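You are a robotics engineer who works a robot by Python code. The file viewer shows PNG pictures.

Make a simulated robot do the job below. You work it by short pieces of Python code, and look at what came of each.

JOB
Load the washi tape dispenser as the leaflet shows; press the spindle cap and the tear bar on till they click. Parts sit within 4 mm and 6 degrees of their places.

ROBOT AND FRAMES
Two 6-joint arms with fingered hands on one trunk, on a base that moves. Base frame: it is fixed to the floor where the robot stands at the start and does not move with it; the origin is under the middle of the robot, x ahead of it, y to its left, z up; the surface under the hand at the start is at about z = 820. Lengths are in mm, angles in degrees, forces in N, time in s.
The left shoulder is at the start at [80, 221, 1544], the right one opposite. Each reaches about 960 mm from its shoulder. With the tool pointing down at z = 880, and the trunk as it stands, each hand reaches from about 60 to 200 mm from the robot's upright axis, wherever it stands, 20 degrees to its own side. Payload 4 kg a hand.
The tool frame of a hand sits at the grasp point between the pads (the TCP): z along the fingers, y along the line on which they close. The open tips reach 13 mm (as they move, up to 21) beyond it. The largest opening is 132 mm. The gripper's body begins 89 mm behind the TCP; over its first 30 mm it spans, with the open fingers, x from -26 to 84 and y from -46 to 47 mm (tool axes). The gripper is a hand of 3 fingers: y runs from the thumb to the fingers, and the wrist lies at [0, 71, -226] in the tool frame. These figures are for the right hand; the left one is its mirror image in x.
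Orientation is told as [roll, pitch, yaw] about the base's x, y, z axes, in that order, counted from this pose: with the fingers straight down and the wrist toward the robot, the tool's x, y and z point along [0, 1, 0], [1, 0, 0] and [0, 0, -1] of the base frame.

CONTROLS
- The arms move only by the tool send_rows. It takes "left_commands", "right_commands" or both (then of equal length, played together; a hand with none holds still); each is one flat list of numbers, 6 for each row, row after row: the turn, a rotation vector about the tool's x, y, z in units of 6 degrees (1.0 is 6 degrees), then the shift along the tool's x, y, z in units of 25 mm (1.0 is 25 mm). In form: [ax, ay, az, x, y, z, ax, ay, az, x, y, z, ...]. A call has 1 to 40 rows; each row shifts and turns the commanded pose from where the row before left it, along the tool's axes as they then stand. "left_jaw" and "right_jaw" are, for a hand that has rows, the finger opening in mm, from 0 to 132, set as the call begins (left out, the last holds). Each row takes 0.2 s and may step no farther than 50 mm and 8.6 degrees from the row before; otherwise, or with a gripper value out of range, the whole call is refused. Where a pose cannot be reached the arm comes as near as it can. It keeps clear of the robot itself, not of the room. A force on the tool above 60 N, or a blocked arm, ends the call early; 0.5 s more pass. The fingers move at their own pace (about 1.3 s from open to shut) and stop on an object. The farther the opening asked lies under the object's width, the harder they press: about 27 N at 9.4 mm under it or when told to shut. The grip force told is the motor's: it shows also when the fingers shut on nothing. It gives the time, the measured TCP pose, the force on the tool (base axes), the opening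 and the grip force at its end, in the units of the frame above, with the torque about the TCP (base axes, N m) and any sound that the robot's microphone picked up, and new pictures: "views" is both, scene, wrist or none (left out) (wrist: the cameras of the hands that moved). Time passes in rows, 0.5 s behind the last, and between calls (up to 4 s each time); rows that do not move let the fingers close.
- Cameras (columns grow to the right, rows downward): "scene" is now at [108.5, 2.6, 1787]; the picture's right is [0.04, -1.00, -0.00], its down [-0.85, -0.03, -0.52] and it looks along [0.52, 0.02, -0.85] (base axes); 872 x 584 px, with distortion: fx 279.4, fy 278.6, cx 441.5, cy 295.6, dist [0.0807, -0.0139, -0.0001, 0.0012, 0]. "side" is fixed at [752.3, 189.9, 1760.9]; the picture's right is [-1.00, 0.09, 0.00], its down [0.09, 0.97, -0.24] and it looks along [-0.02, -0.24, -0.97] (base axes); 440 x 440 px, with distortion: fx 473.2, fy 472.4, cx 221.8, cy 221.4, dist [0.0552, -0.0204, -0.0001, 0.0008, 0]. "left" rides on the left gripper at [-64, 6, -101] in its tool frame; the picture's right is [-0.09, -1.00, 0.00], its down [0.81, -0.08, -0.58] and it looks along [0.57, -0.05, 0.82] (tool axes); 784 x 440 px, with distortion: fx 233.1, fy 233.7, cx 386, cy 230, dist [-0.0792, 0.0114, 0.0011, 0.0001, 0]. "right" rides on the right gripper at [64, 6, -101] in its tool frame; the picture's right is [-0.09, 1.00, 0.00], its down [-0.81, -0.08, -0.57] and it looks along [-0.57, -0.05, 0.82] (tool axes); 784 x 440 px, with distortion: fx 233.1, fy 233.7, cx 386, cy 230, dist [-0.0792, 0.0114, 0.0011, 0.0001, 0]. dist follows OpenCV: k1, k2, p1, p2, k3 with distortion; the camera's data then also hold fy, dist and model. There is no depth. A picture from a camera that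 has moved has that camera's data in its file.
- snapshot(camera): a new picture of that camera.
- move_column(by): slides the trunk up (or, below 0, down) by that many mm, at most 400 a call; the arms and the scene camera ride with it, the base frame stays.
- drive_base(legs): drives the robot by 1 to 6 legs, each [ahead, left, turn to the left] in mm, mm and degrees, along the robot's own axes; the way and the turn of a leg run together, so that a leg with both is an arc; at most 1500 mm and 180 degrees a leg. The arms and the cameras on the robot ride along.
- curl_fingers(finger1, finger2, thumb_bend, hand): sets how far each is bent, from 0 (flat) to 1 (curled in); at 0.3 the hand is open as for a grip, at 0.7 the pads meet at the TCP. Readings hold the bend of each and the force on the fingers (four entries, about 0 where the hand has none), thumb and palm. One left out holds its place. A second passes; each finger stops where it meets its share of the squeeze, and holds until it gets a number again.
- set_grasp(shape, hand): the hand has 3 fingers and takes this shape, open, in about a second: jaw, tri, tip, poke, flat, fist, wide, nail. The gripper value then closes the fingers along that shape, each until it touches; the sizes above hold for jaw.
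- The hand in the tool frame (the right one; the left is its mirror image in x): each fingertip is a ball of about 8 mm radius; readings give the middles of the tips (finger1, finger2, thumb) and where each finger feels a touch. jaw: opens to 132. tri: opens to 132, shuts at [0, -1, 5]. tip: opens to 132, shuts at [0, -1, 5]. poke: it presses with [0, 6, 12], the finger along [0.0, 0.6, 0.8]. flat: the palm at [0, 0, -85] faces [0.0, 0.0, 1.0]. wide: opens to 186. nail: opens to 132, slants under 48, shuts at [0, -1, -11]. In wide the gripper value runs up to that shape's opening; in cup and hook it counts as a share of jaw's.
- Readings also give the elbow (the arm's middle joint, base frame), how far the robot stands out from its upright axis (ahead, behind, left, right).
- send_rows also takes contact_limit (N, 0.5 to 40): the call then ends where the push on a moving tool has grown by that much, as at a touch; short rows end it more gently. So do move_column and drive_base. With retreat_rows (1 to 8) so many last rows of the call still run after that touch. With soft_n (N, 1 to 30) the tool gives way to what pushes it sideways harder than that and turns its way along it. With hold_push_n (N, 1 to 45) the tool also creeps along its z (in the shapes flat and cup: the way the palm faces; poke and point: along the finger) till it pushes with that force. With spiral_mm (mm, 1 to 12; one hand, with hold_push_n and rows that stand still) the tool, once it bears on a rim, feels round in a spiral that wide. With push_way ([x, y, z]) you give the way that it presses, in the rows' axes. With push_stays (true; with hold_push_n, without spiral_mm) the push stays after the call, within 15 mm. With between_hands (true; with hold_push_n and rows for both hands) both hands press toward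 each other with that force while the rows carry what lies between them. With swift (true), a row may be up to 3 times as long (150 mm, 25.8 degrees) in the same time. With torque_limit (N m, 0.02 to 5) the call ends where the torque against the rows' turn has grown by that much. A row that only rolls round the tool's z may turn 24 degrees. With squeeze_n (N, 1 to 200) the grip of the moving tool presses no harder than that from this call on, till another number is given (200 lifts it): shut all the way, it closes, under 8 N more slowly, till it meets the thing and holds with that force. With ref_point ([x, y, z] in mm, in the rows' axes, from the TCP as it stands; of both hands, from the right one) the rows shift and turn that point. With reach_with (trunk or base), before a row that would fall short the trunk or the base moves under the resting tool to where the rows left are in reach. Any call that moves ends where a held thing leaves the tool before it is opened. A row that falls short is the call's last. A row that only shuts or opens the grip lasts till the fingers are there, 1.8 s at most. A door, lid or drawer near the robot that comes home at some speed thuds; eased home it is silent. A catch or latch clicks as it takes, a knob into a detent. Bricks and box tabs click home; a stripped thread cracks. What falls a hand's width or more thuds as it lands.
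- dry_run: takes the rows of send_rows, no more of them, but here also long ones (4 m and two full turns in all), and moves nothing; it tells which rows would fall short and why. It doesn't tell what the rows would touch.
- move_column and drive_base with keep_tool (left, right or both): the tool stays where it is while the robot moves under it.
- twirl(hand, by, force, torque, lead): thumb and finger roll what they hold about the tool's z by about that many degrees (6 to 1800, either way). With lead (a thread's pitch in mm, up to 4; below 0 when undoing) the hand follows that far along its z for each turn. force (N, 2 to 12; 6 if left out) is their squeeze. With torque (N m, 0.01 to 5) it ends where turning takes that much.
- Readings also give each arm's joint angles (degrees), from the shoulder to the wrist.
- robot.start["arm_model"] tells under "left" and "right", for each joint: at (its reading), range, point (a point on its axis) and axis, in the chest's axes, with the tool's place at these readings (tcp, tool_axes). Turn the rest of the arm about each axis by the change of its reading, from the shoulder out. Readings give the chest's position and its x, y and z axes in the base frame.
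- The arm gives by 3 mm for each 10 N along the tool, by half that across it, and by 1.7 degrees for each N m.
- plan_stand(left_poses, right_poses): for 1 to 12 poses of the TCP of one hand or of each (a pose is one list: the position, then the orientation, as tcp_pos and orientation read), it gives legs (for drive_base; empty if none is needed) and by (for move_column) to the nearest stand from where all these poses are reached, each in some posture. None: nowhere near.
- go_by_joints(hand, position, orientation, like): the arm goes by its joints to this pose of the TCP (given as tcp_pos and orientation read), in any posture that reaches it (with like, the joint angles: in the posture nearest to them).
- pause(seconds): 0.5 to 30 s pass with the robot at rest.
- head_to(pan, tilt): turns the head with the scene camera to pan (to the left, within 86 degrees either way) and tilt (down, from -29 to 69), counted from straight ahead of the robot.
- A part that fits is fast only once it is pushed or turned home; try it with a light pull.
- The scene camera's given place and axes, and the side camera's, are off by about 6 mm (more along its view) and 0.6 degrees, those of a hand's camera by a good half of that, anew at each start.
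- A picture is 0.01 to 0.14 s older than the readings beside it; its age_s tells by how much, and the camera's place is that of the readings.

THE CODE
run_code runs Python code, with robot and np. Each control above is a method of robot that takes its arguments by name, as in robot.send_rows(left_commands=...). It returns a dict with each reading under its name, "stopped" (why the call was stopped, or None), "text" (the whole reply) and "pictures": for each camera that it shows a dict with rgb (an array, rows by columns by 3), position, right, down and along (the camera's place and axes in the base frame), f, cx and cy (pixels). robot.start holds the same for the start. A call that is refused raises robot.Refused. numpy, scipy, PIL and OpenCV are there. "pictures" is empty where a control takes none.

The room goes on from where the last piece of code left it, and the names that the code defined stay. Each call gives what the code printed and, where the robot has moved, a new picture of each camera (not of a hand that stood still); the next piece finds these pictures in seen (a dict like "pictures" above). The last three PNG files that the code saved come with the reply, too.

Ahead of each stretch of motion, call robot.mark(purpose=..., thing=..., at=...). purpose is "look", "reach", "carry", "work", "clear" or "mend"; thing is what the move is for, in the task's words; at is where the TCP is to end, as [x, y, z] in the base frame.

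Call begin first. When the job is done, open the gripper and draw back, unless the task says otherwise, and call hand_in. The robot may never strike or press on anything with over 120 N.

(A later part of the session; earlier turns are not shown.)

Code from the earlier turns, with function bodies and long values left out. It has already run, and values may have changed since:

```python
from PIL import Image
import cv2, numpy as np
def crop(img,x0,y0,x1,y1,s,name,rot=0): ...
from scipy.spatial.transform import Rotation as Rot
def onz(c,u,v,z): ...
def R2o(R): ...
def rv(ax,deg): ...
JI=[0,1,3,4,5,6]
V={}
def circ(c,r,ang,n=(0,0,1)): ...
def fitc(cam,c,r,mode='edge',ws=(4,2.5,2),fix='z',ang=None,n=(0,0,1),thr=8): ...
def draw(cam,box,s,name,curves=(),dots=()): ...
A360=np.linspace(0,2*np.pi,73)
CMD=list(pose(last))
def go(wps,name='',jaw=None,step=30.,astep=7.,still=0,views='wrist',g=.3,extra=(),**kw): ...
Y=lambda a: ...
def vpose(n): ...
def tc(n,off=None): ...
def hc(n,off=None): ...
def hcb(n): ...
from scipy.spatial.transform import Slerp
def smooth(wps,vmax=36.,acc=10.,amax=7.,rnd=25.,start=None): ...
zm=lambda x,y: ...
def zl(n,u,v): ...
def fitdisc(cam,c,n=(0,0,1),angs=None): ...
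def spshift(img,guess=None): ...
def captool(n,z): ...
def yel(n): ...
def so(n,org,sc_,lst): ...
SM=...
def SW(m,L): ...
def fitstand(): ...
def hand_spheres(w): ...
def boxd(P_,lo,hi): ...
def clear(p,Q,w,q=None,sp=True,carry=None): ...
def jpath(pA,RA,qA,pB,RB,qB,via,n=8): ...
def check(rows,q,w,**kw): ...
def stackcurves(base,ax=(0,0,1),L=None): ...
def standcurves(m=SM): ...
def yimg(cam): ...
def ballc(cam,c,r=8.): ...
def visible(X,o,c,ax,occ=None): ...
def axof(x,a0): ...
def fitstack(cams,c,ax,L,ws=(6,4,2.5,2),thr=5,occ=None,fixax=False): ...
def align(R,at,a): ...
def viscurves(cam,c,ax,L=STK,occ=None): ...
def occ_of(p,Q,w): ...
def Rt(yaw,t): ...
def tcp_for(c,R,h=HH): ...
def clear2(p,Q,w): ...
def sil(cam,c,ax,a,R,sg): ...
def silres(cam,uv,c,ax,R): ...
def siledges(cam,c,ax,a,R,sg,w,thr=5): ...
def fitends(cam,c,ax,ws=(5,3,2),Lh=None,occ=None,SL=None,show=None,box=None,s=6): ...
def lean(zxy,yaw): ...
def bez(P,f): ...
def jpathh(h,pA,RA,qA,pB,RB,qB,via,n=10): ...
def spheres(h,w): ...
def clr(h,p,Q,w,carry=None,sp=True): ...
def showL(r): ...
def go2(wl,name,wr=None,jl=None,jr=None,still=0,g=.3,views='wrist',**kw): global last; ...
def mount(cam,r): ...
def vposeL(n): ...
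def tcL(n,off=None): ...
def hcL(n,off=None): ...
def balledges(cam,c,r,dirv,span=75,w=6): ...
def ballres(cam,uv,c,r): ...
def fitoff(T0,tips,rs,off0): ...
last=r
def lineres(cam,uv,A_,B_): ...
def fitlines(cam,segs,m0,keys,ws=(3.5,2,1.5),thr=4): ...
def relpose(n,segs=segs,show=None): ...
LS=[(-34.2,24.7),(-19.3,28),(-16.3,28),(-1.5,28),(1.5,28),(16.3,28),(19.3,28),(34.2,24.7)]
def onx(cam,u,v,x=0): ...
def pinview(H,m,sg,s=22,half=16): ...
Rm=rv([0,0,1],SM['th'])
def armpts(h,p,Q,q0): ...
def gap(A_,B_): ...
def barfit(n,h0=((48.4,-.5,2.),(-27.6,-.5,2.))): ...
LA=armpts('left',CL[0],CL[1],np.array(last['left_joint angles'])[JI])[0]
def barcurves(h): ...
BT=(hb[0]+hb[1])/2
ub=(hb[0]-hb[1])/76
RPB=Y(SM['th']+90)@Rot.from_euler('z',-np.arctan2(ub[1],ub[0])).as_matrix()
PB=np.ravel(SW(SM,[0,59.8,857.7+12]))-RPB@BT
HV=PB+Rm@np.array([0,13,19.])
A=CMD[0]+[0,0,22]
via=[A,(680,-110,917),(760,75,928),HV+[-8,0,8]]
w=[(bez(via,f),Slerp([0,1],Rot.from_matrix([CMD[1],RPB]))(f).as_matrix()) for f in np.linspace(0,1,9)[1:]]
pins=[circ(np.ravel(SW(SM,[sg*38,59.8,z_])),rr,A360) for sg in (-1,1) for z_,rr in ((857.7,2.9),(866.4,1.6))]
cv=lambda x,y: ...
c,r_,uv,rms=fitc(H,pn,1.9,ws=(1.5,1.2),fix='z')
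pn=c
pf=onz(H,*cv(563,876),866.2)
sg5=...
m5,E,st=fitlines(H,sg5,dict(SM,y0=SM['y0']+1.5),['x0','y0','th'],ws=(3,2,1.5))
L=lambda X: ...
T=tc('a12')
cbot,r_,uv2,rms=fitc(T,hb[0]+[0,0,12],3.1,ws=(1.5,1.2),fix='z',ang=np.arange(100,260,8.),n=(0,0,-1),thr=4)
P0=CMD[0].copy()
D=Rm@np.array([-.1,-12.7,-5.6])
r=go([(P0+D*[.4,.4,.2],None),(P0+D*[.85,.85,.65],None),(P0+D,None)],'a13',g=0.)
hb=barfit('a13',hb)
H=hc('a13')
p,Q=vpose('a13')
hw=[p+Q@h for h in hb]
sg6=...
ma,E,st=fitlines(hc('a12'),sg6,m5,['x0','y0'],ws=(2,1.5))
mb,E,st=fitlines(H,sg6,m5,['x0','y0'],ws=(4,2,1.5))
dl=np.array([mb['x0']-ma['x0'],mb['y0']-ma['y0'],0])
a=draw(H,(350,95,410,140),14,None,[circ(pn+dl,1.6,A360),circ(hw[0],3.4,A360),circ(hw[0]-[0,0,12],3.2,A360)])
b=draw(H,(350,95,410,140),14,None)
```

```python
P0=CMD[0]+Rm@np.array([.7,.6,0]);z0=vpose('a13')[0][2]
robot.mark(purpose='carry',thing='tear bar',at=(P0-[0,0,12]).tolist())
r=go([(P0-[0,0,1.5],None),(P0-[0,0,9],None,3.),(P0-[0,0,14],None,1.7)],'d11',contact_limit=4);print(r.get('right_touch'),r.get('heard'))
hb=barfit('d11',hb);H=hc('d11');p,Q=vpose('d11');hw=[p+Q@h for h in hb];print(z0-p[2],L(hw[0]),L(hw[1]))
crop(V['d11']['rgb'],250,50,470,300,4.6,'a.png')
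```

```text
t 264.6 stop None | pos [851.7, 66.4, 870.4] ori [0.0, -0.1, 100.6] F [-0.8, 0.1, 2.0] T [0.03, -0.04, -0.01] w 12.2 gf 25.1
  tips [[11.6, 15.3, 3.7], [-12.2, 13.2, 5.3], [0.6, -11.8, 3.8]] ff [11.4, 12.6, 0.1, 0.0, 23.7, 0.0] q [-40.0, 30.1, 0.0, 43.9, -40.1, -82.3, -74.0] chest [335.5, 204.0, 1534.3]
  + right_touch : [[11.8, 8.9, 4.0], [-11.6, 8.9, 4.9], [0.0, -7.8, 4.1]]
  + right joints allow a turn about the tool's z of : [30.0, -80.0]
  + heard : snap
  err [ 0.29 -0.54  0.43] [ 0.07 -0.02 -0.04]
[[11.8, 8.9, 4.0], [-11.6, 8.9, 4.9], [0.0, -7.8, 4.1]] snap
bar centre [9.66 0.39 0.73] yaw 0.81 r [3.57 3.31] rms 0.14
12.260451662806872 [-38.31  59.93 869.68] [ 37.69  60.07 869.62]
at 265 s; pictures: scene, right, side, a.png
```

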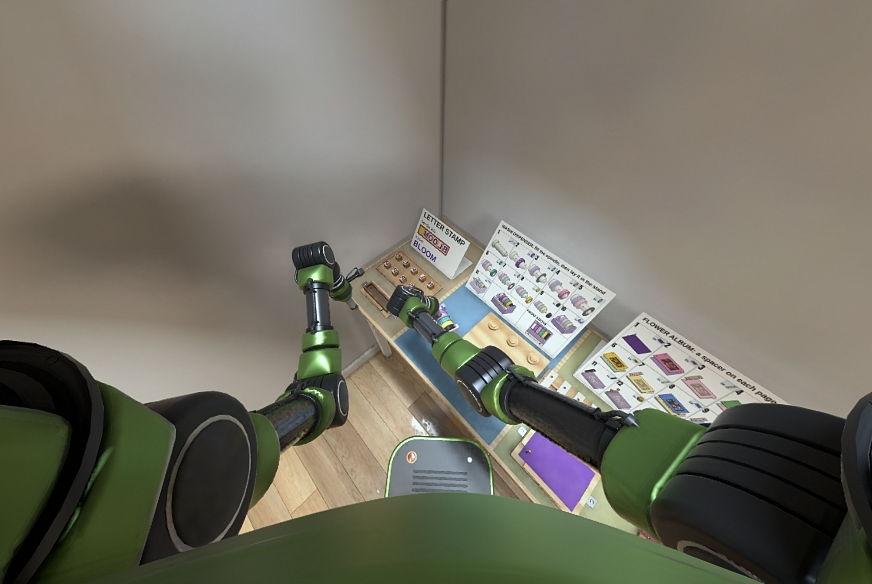

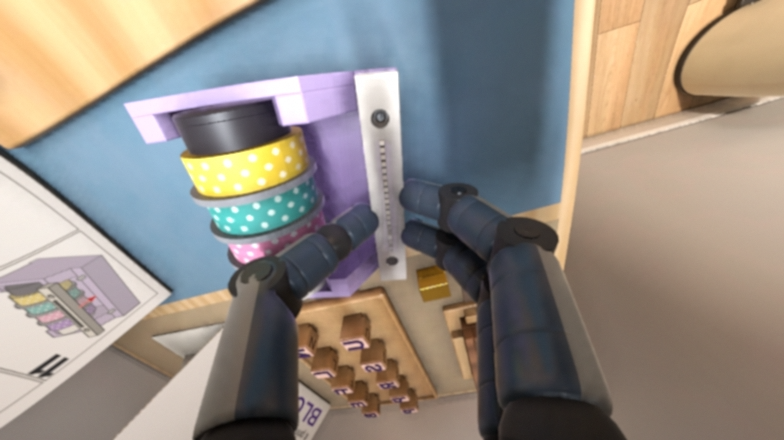

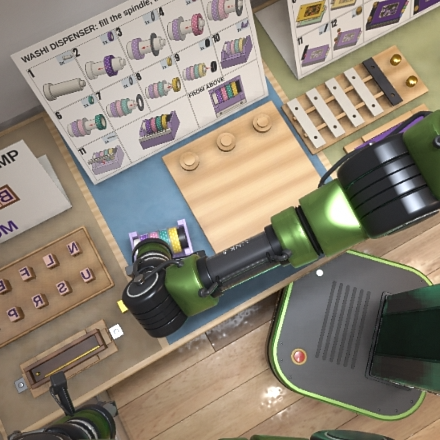

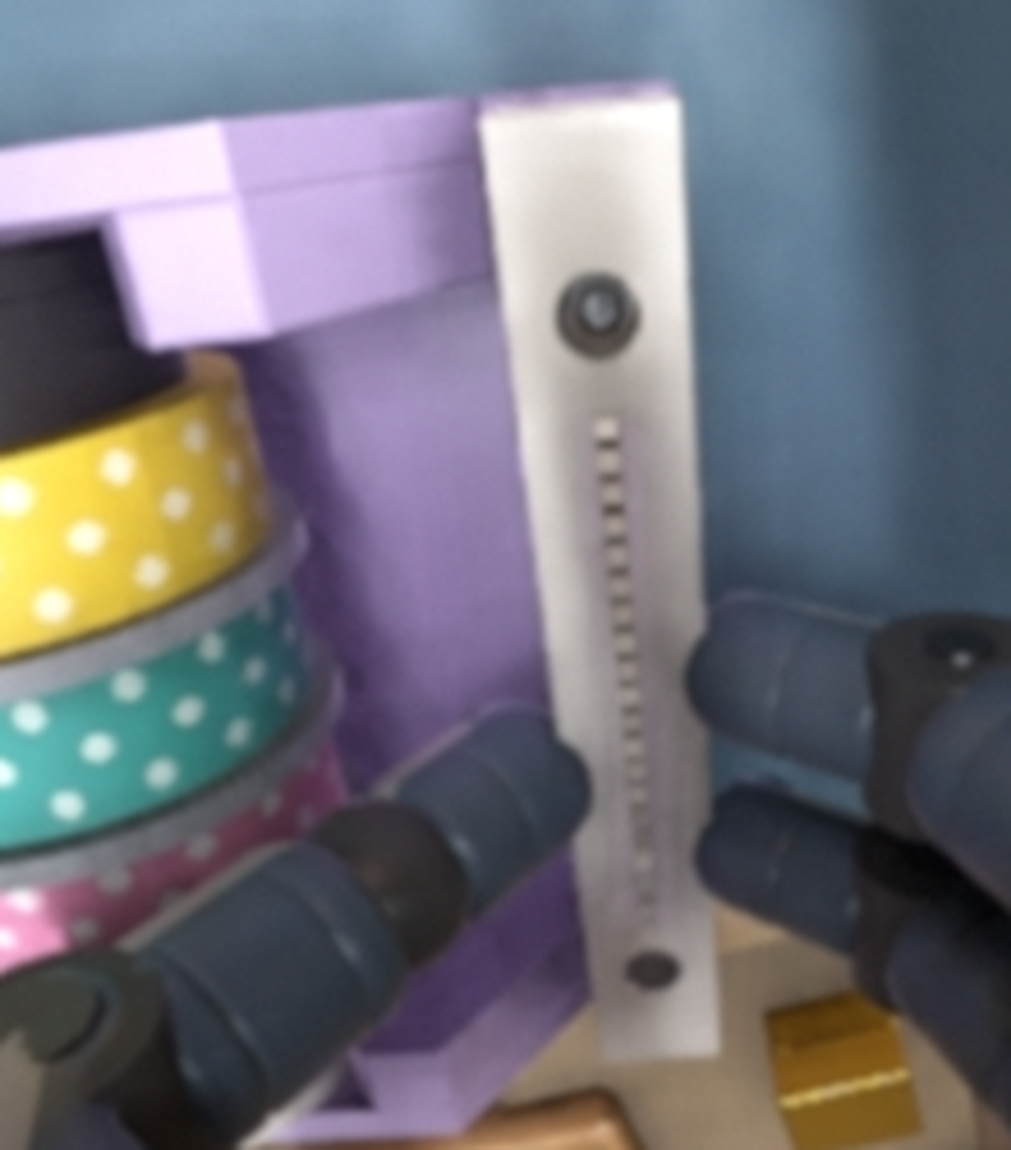

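```python
P0=CMD[0].copy()
robot.mark(purpose='work',thing='tear bar',at=(P0-[0,0,1]).tolist())
r=go([(P0-[0,0,4.5],None,1.6)],'p2',still=1,g=0.);print(r.get('right_touch'),r.get('heard'))
hb=barfit('p2',hb);H=hc('p2');p,Q=vpose('p2');hw=[p+Q@h for h in hb];print(L(hw[0]),L(hw[1]))
crop(V['p2']['rgb'],250,50,470,300,4.6,'a.png')
```

```text
t 265.5 stop None | pos [851.2, 67.1, 869.1] ori [-0.1, 0.1, 100.7] F [-4.9, -0.4, 10.9] T [0.07, -0.02, -0.01] w 12.7 gf 24.7
  tips [[11.9, 14.1, 3.5], [-12.6, 15.0, 4.5], [-0.1, -13.3, 3.9]] ff [12.3, 14.0, 0.0, 0.0, 26.5, 0.1] q [-40.0, 30.5, 0.0, 42.8, -40.1, -81.8, -73.6] chest [333.8, 204.1, 1533.7]
  + right_touch : [[12.3, 8.3, 4.0], [-10.9, 9.3, 3.5], [0.5, -7.6, 4.5]]
  + right joints allow a turn about the tool's z of : [20.0, -80.0]
  err [-0.3   0.32  3.5 ] [-0.13 -0.15  0.07]
[[12.3, 8.3, 4.0], [-10.9, 9.3, 3.5], [0.5, -7.6, 4.5]] None
bar centre [ 9.95  0.17 -0.31] yaw 0.82 r [3.58 3.32] rms 0.14
[-38.42  59.94 869.2 ] [ 37.58  60.08 869.35]
at 266 s; pictures: scene, side, a.png
```

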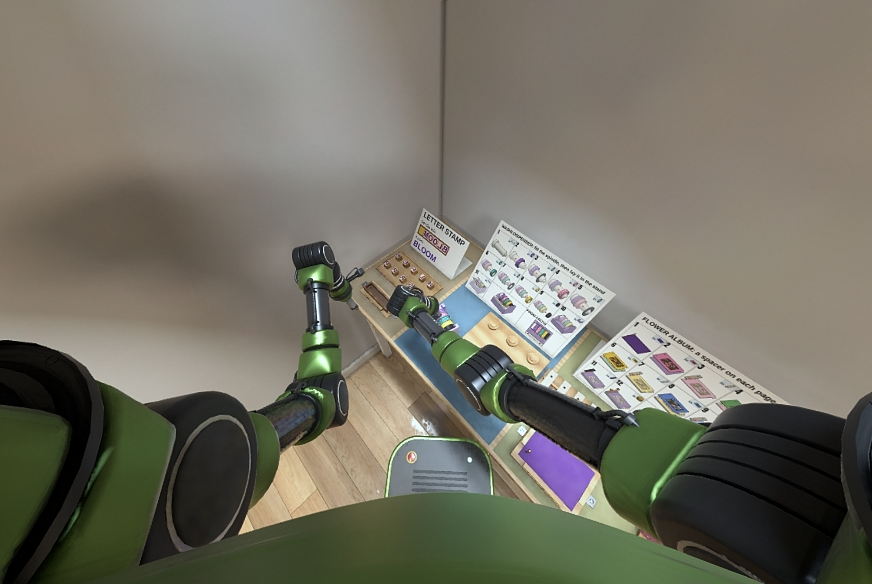

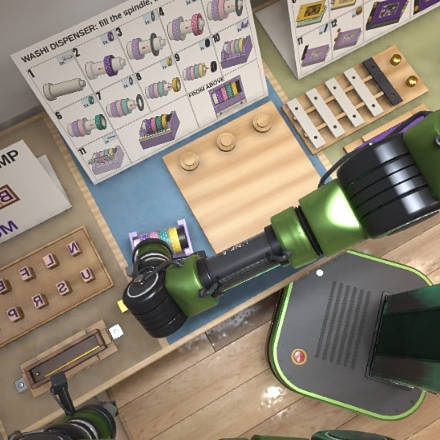

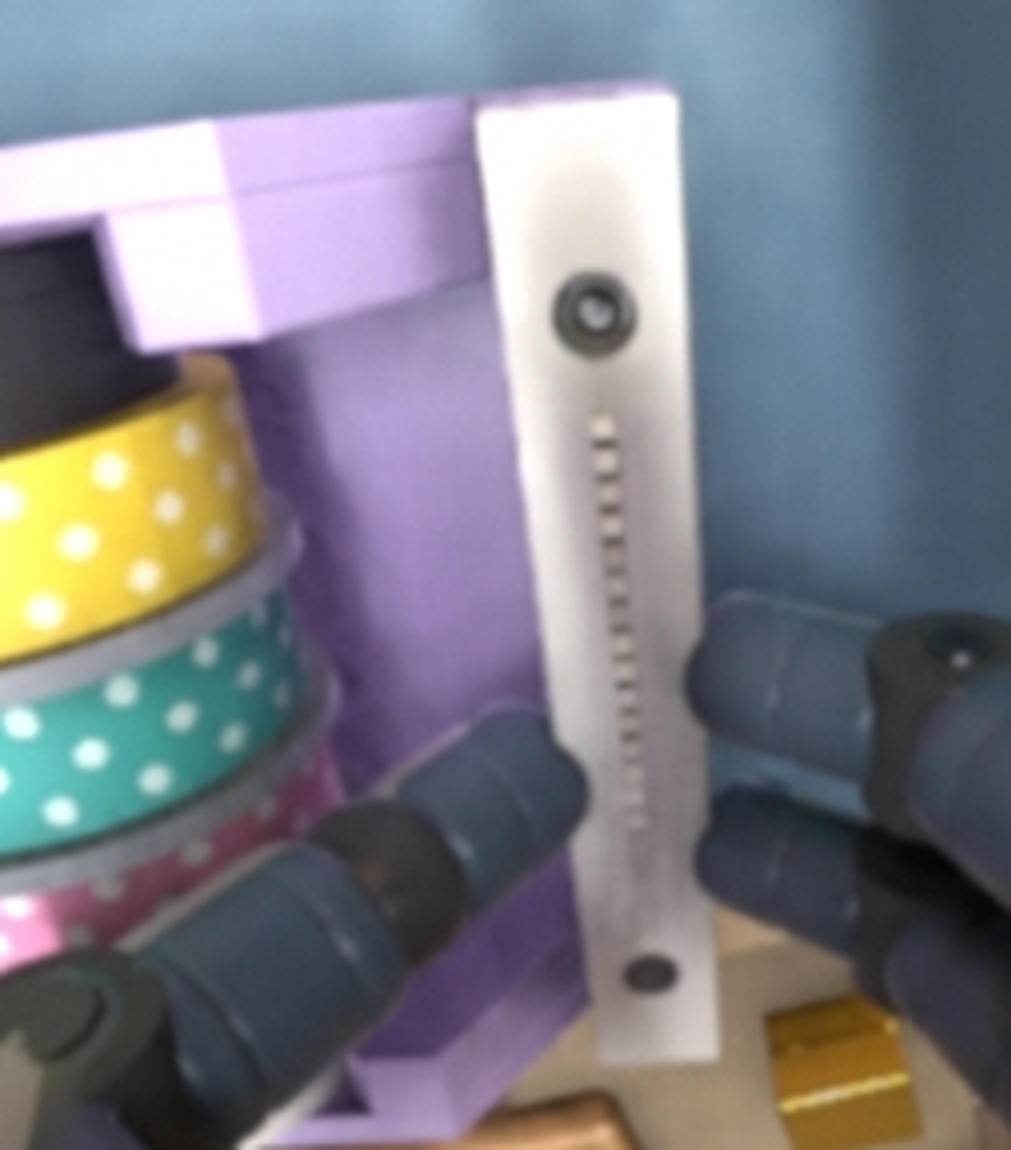

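```python
P0=CMD[0].copy()
robot.mark(purpose='work',thing='tear bar',at=(P0+[0,0,6]).tolist())
r=go([(P0+[0,0,6.4],None,2.2)],'pull',still=3,g=0.);print(r.get('right_touch'),r.get('heard'))
hb=barfit('pull',hb);H=hc('pull');p,Q=vpose('pull');hw=[p+Q@h for h in hb];print(L(hw[0]),L(hw[1]))
for n in ('d11','p2','pull'):
    m_,E,st=fitlines(hc(n),sg6,m5,['x0','y0','zt'],ws=(4,2,1.5));print(n,{k:round(m_[k],2) for k in ['x0','y0','zt']},st)
```

```text
t 266.8 stop None | pos [851.4, 66.5, 870.9] ori [0.0, 0.1, 100.7] F [-0.4, 0.9, -2.8] T [-0.01, -0.02, 0.04] w 12.4 gf 24.8
  tips [[11.9, 14.1, 3.5], [-12.6, 15.0, 4.5], [-0.1, -13.3, 3.9]] ff [11.4, 13.0, 0.0, 0.1, 23.9, 0.1] q [-40.1, 29.9, 0.0, 44.2, -40.1, -82.5, -74.1] chest [336.2, 204.9, 1533.7]
  + left_mean force : [0.05, 0.09, -0.12]
  + right_mean force : [-0.99, -0.04, -1.82]
  + right_touch : [[12.4, 8.6, 3.9], [-11.0, 8.7, 4.3], [0.2, -6.8, 4.0]]
  + right joints allow a turn about the tool's z of : [30.0, -80.0]
  err [-0.1  -0.28 -1.1 ] [-0.14 -0.05  0.07]
[[12.4, 8.6, 3.9], [-11.0, 8.7, 4.3], [0.2, -6.8, 4.0]] None
bar centre [9.81 0.15 0.44] yaw 0.88 r [3.57 3.35] rms 0.13
[-38.35  60.02 870.53] [ 37.65  60.14 870.54]
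d11 {'x0': np.float64(850.63), 'y0': np.float64(7.02), 'zt': np.float64(880.72)} (np.int64(48), 48, np.float64(0.2))
p2 {'x0': np.float64(850.7), 'y0': np.float64(7.1), 'zt': np.float64(880.52)} (np.int64(48), 48, np.float64(0.16))
pull {'x0': np.float64(850.86), 'y0': np.float64(7.02), 'zt': np.float64(881.47)} (np.int64(48), 48, np.float64(0.15))
at 267 s; pictures: scene, side
```

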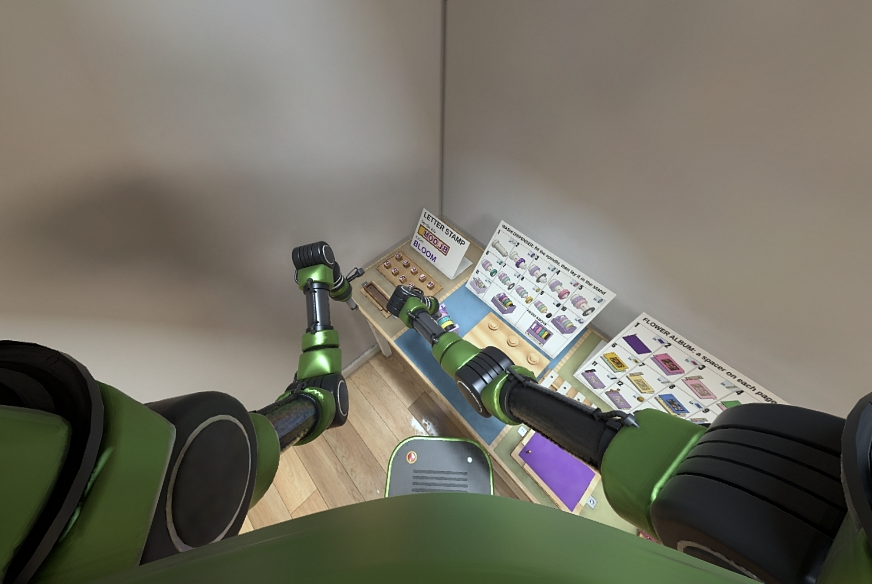

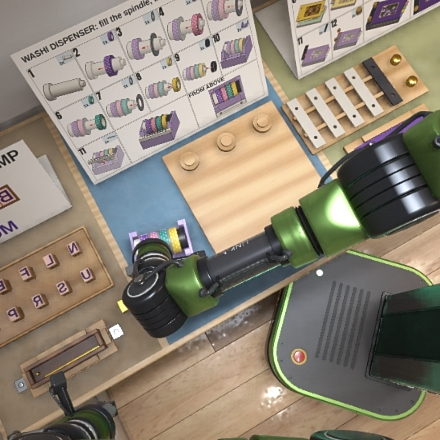

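```python
P0=CMD[0]+[0,0,-1.0];tv=Rm@np.array([0,1.,0])
END=np.array([735.,10.,985.])
robot.mark(purpose='clear',thing='tear bar',at=END.tolist())
r=go([(P0,None),(P0+tv*.5,None),(P0+tv*1,None),(P0+tv*1.2+[0,0,4],None),(P0+tv*1.6+[0,0,16],None),(P0+tv*8+[0,0,34],None),(P0+tv*13+[0,0,48],None)],'r12',jaw=20,g=0.)
rows=smooth([(CMD[0]+[-25,-2,35],None),(END,lean(np.array([.15,0]),108))],34,12,rnd=20)
b=np.array(last['right_joint angles'])[JI];ok_=True
for p_,Q_,_ in rows:
    S,b,ok,m=armpts('right',p_,Q_,b);cl=clr('right',p_,Q_,100);print(np.round(p_),ok,round(m),cl,round(gap(S,LA)));ok_&=bool(ok) and m>3 and cl['sp']>5
if ok_: r=go(rows,'end',jaw=100,astep=8.5)
```

```text
t 268.7 stop None | pos [850.1, 80.5, 918.1] ori [0.1, 0.2, 100.7] F [0.3, 0.6, -0.2] T [0.01, -0.04, 0.0] w 20.0 gf 0.0
  tips [[12.4, 18.6, 4.9], [-11.4, 16.6, 5.4], [-0.2, -18.9, 4.4]] ff [0.0, 0.0, 0.1, 0.0, 0.1, 0.1] q [-41.4, 27.0, 0.0, 57.3, -39.5, -91.2, -79.6] chest [335.7, 205.2, 1533.7]
  + right joints allow a turn about the tool's z of : [260.0, -80.0]
  err [ 0.79  0.9  -0.9 ] [-0.26  0.03  0.07]
[843.  79. 928.] True 22 {'leaf': 215, 'z': 914, 'stand': 47, 'sp': 20, 'xmax': 908} 71
[830.  77. 945.] True 19 {'leaf': 226, 'z': 931, 'stand': 59, 'sp': 37, 'xmax': 895} 71
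[808.  65. 960.] True 17 {'leaf': 231, 'z': 945, 'stand': 67, 'sp': 52, 'xmax': 869} 83
[784.  47. 968.] True 18 {'leaf': 228, 'z': 953, 'stand': 76, 'sp': 66, 'xmax': 838} 106
[760.  29. 976.] True 19 {'leaf': 226, 'z': 960, 'stand': 88, 'sp': 83, 'xmax': 807} 129
[743.  16. 982.] True 21 {'leaf': 225, 'z': 965, 'stand': 100, 'sp': 98, 'xmax': 785} 147
[735.  10. 985.] True 22 {'leaf': 224, 'z': 967, 'stand': 106, 'sp': 106, 'xmax': 774} 155
t 270.6 stop None | pos [735.0, 9.3, 985.7] ori [-8.3, 2.6, 107.8] F [1.1, 0.0, -0.6] T [0.0, 0.05, -0.01] w 100.7 gf 0.1
  tips [[12.4, 56.9, 6.5], [-12.0, 56.7, 5.6], [-0.3, -59.2, 5.3]] ff [0.0, 0.0, 0.0, 0.1, 0.0, 0.0] q [-38.9, -1.5, 0.0, 105.8, -42.6, -93.4, -95.0] chest [335.2, 205.1, 1533.9]
  + right joints allow a turn about the tool's z of : [30.0, -70.0]
  err [ 0.  -0.7  0.7] [ 0.08 -0.07 -0.01]
at 271 s; pictures: scene, right, side
```

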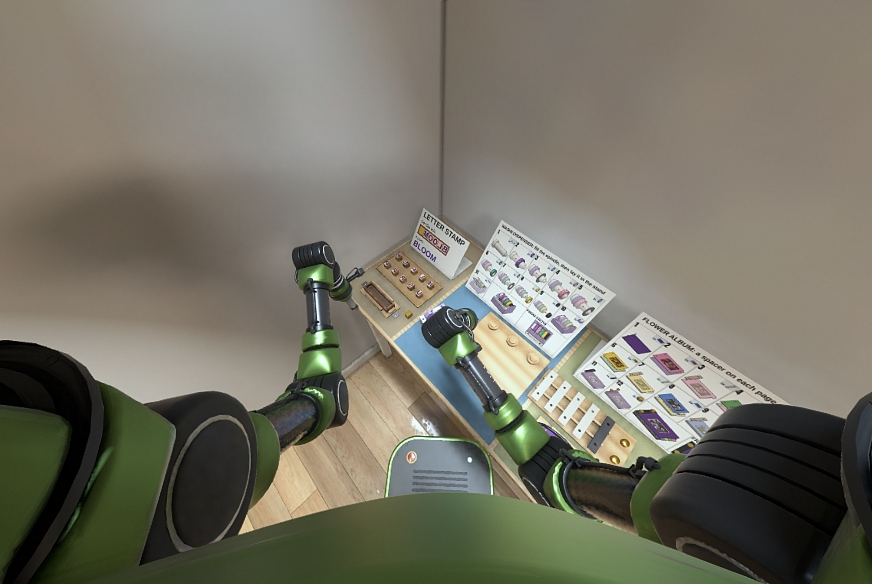

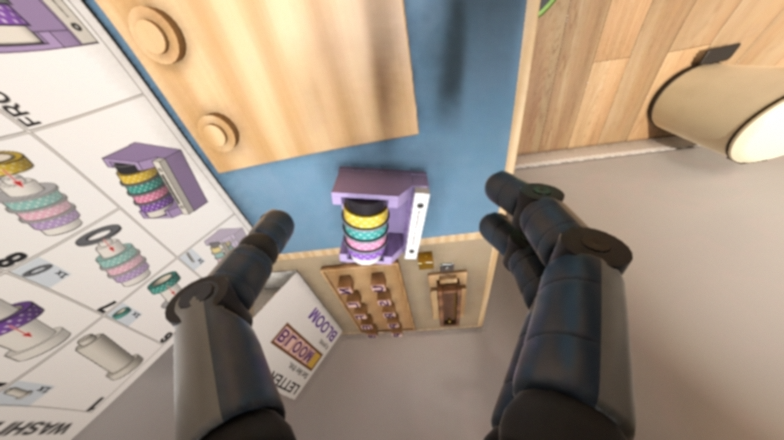

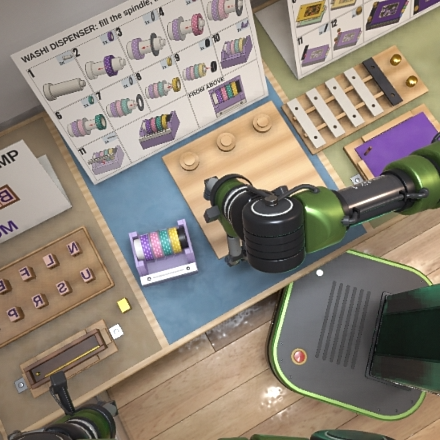

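```python
H=hc('r12');m_,E,st=fitlines(H,sg6,m5,['x0','y0','zt'],ws=(4,2,1.5));print({k:round(m_[k],2) for k in ['x0','y0','zt']},st)
dz=m_['zt']-SM['zt'];cs=np.ravel(SW(m_,[0,0,868.6+dz]));aS=-rv([0,0,1],m_['th'])[:,0]
hh=[np.ravel(SW(m_,[s_,59.5,869.5+dz])) for s_ in (-38,38)]
a=draw(H,(220,70,440,290),3.6,None,barcurves(hh),viscurves(H,cs,aS,LS))
b=draw(hc('b2'),(0,160,250,380),3.6,None)
Image.fromarray(np.hstack([a,b])).save('a.png')
crop(V['end']['rgb'],310,150,450,280,7,'b.png')
s0=robot.start['pictures']['side']['rgb'];s1=robot.snapshot(camera='side')['pictures']['side']['rgb']
Image.fromarray(np.hstack([s0,s1])).resize((1584,792),Image.LANCZOS).save('c.png')
```

```text
{'x0': np.float64(851.56), 'y0': np.float64(7.14), 'zt': np.float64(881.59)} (np.int64(48), 48, np.float64(0.16))
at 271 s; pictures: a.png, b.png, c.png
```

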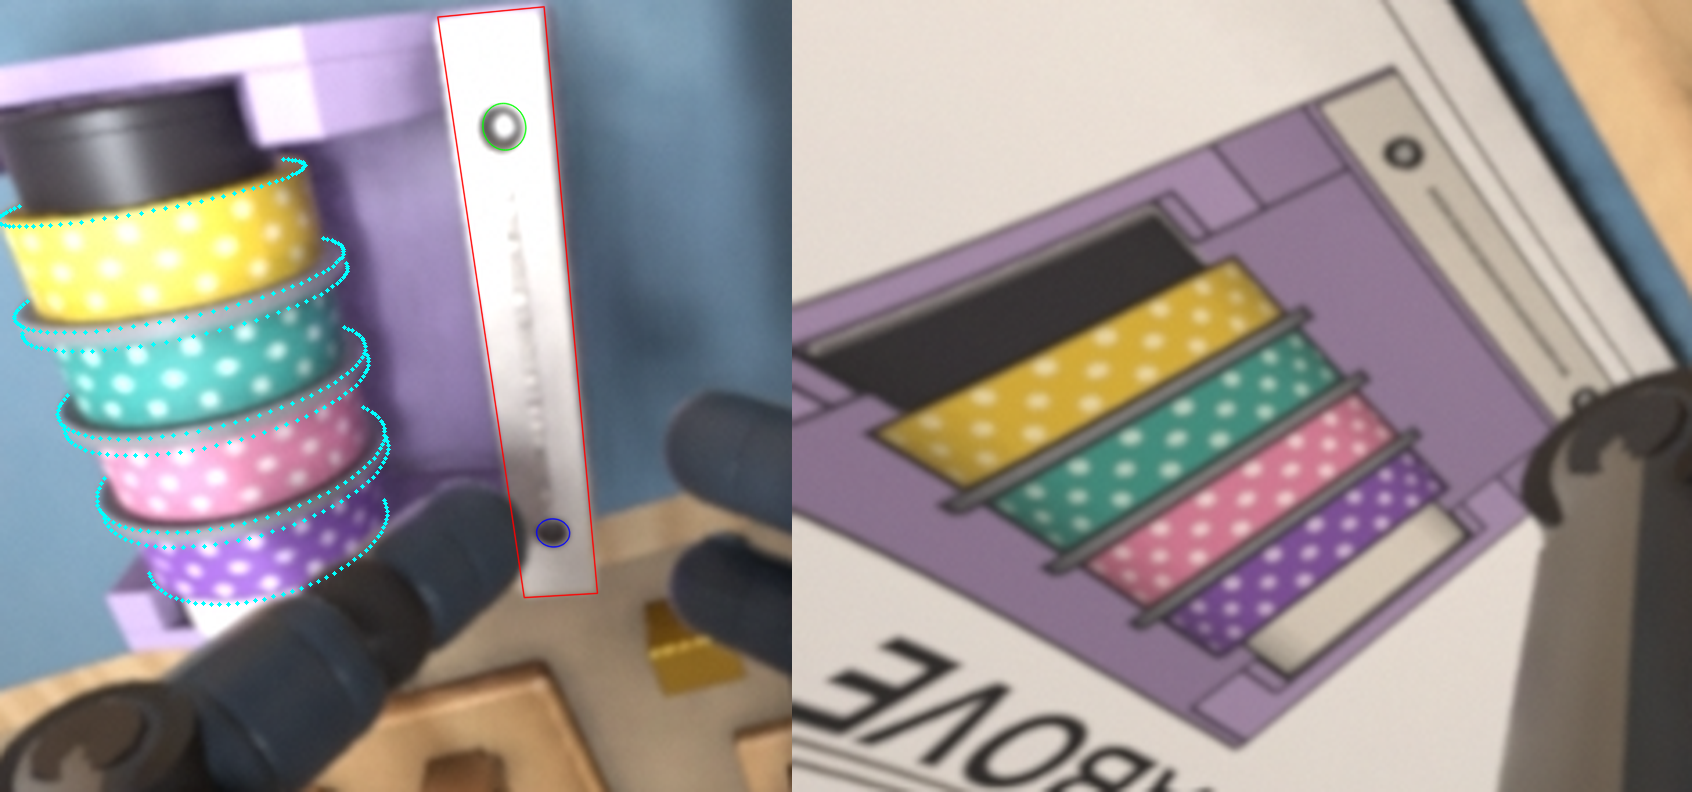

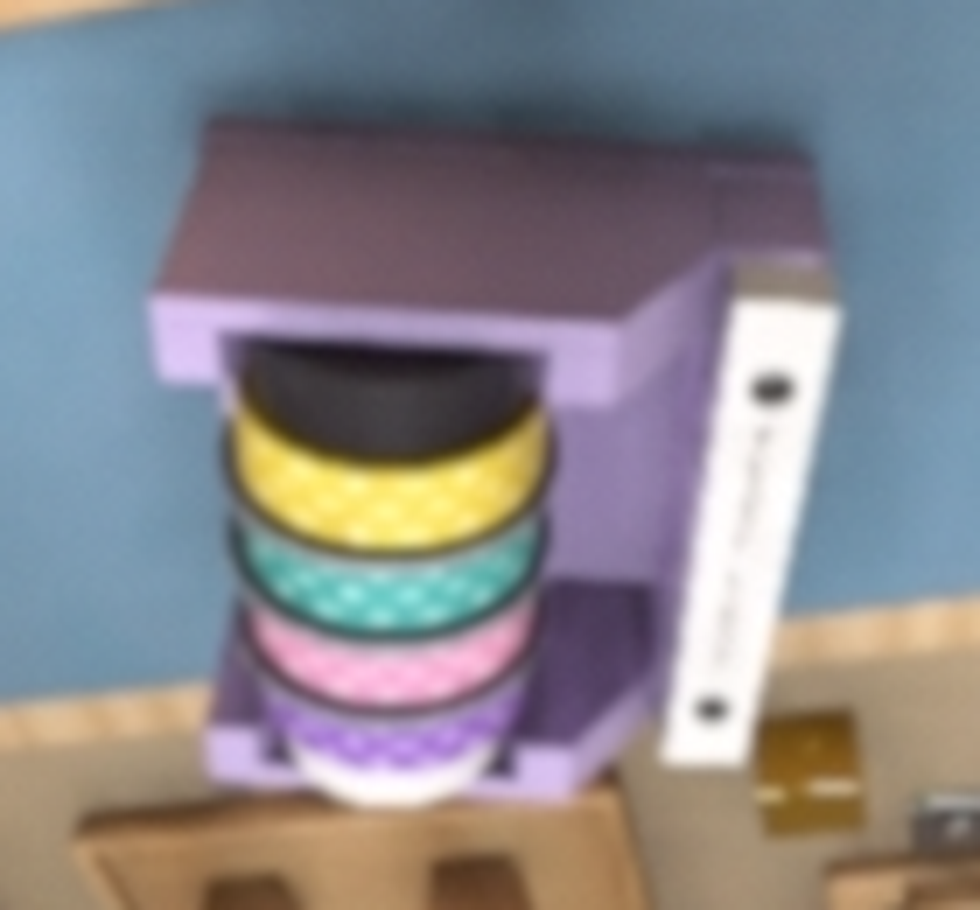

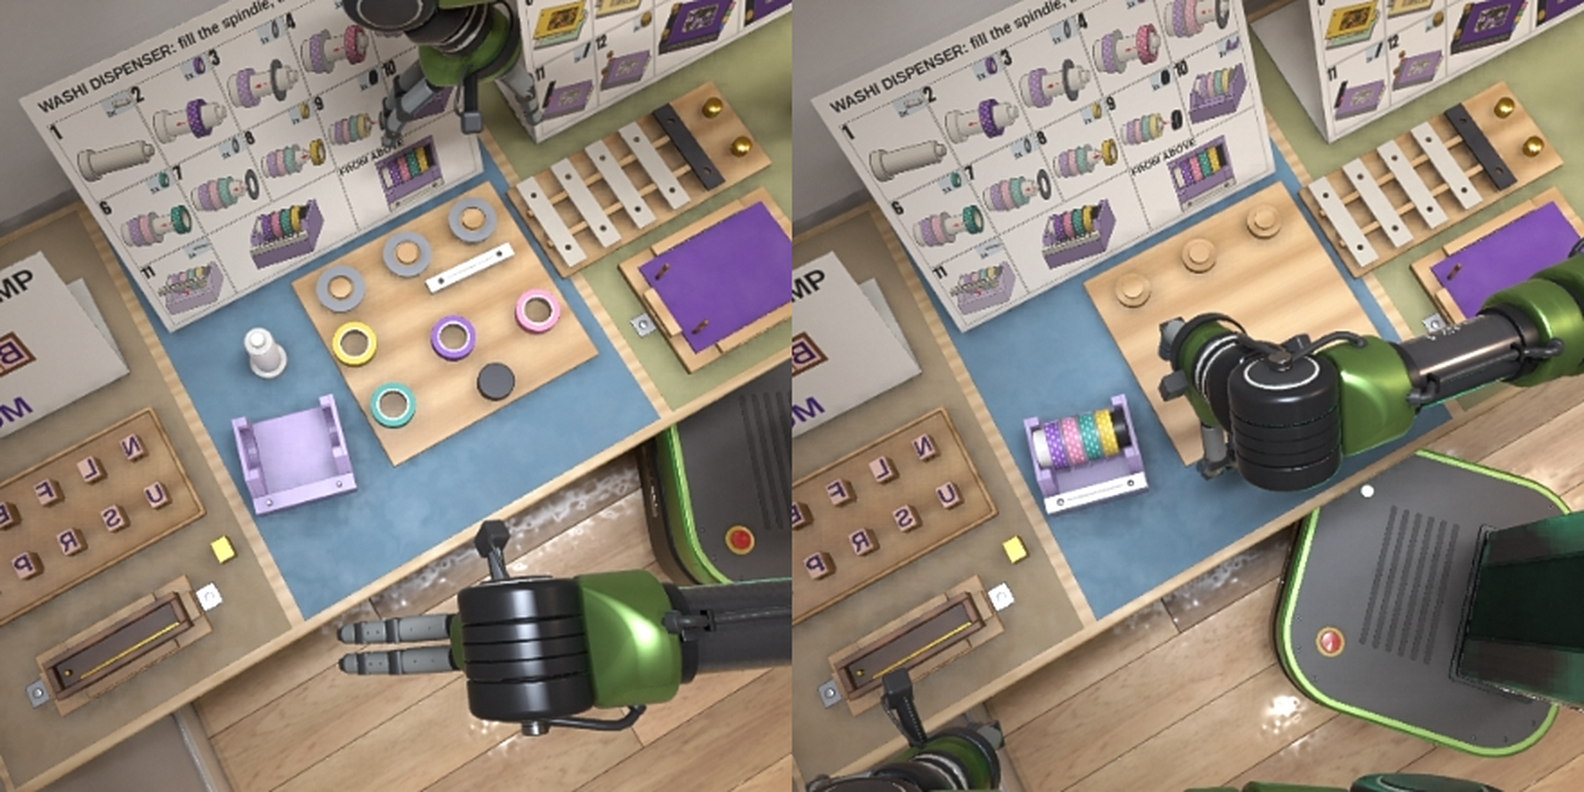

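Request:
hand_in()

```text
Handed in.
```

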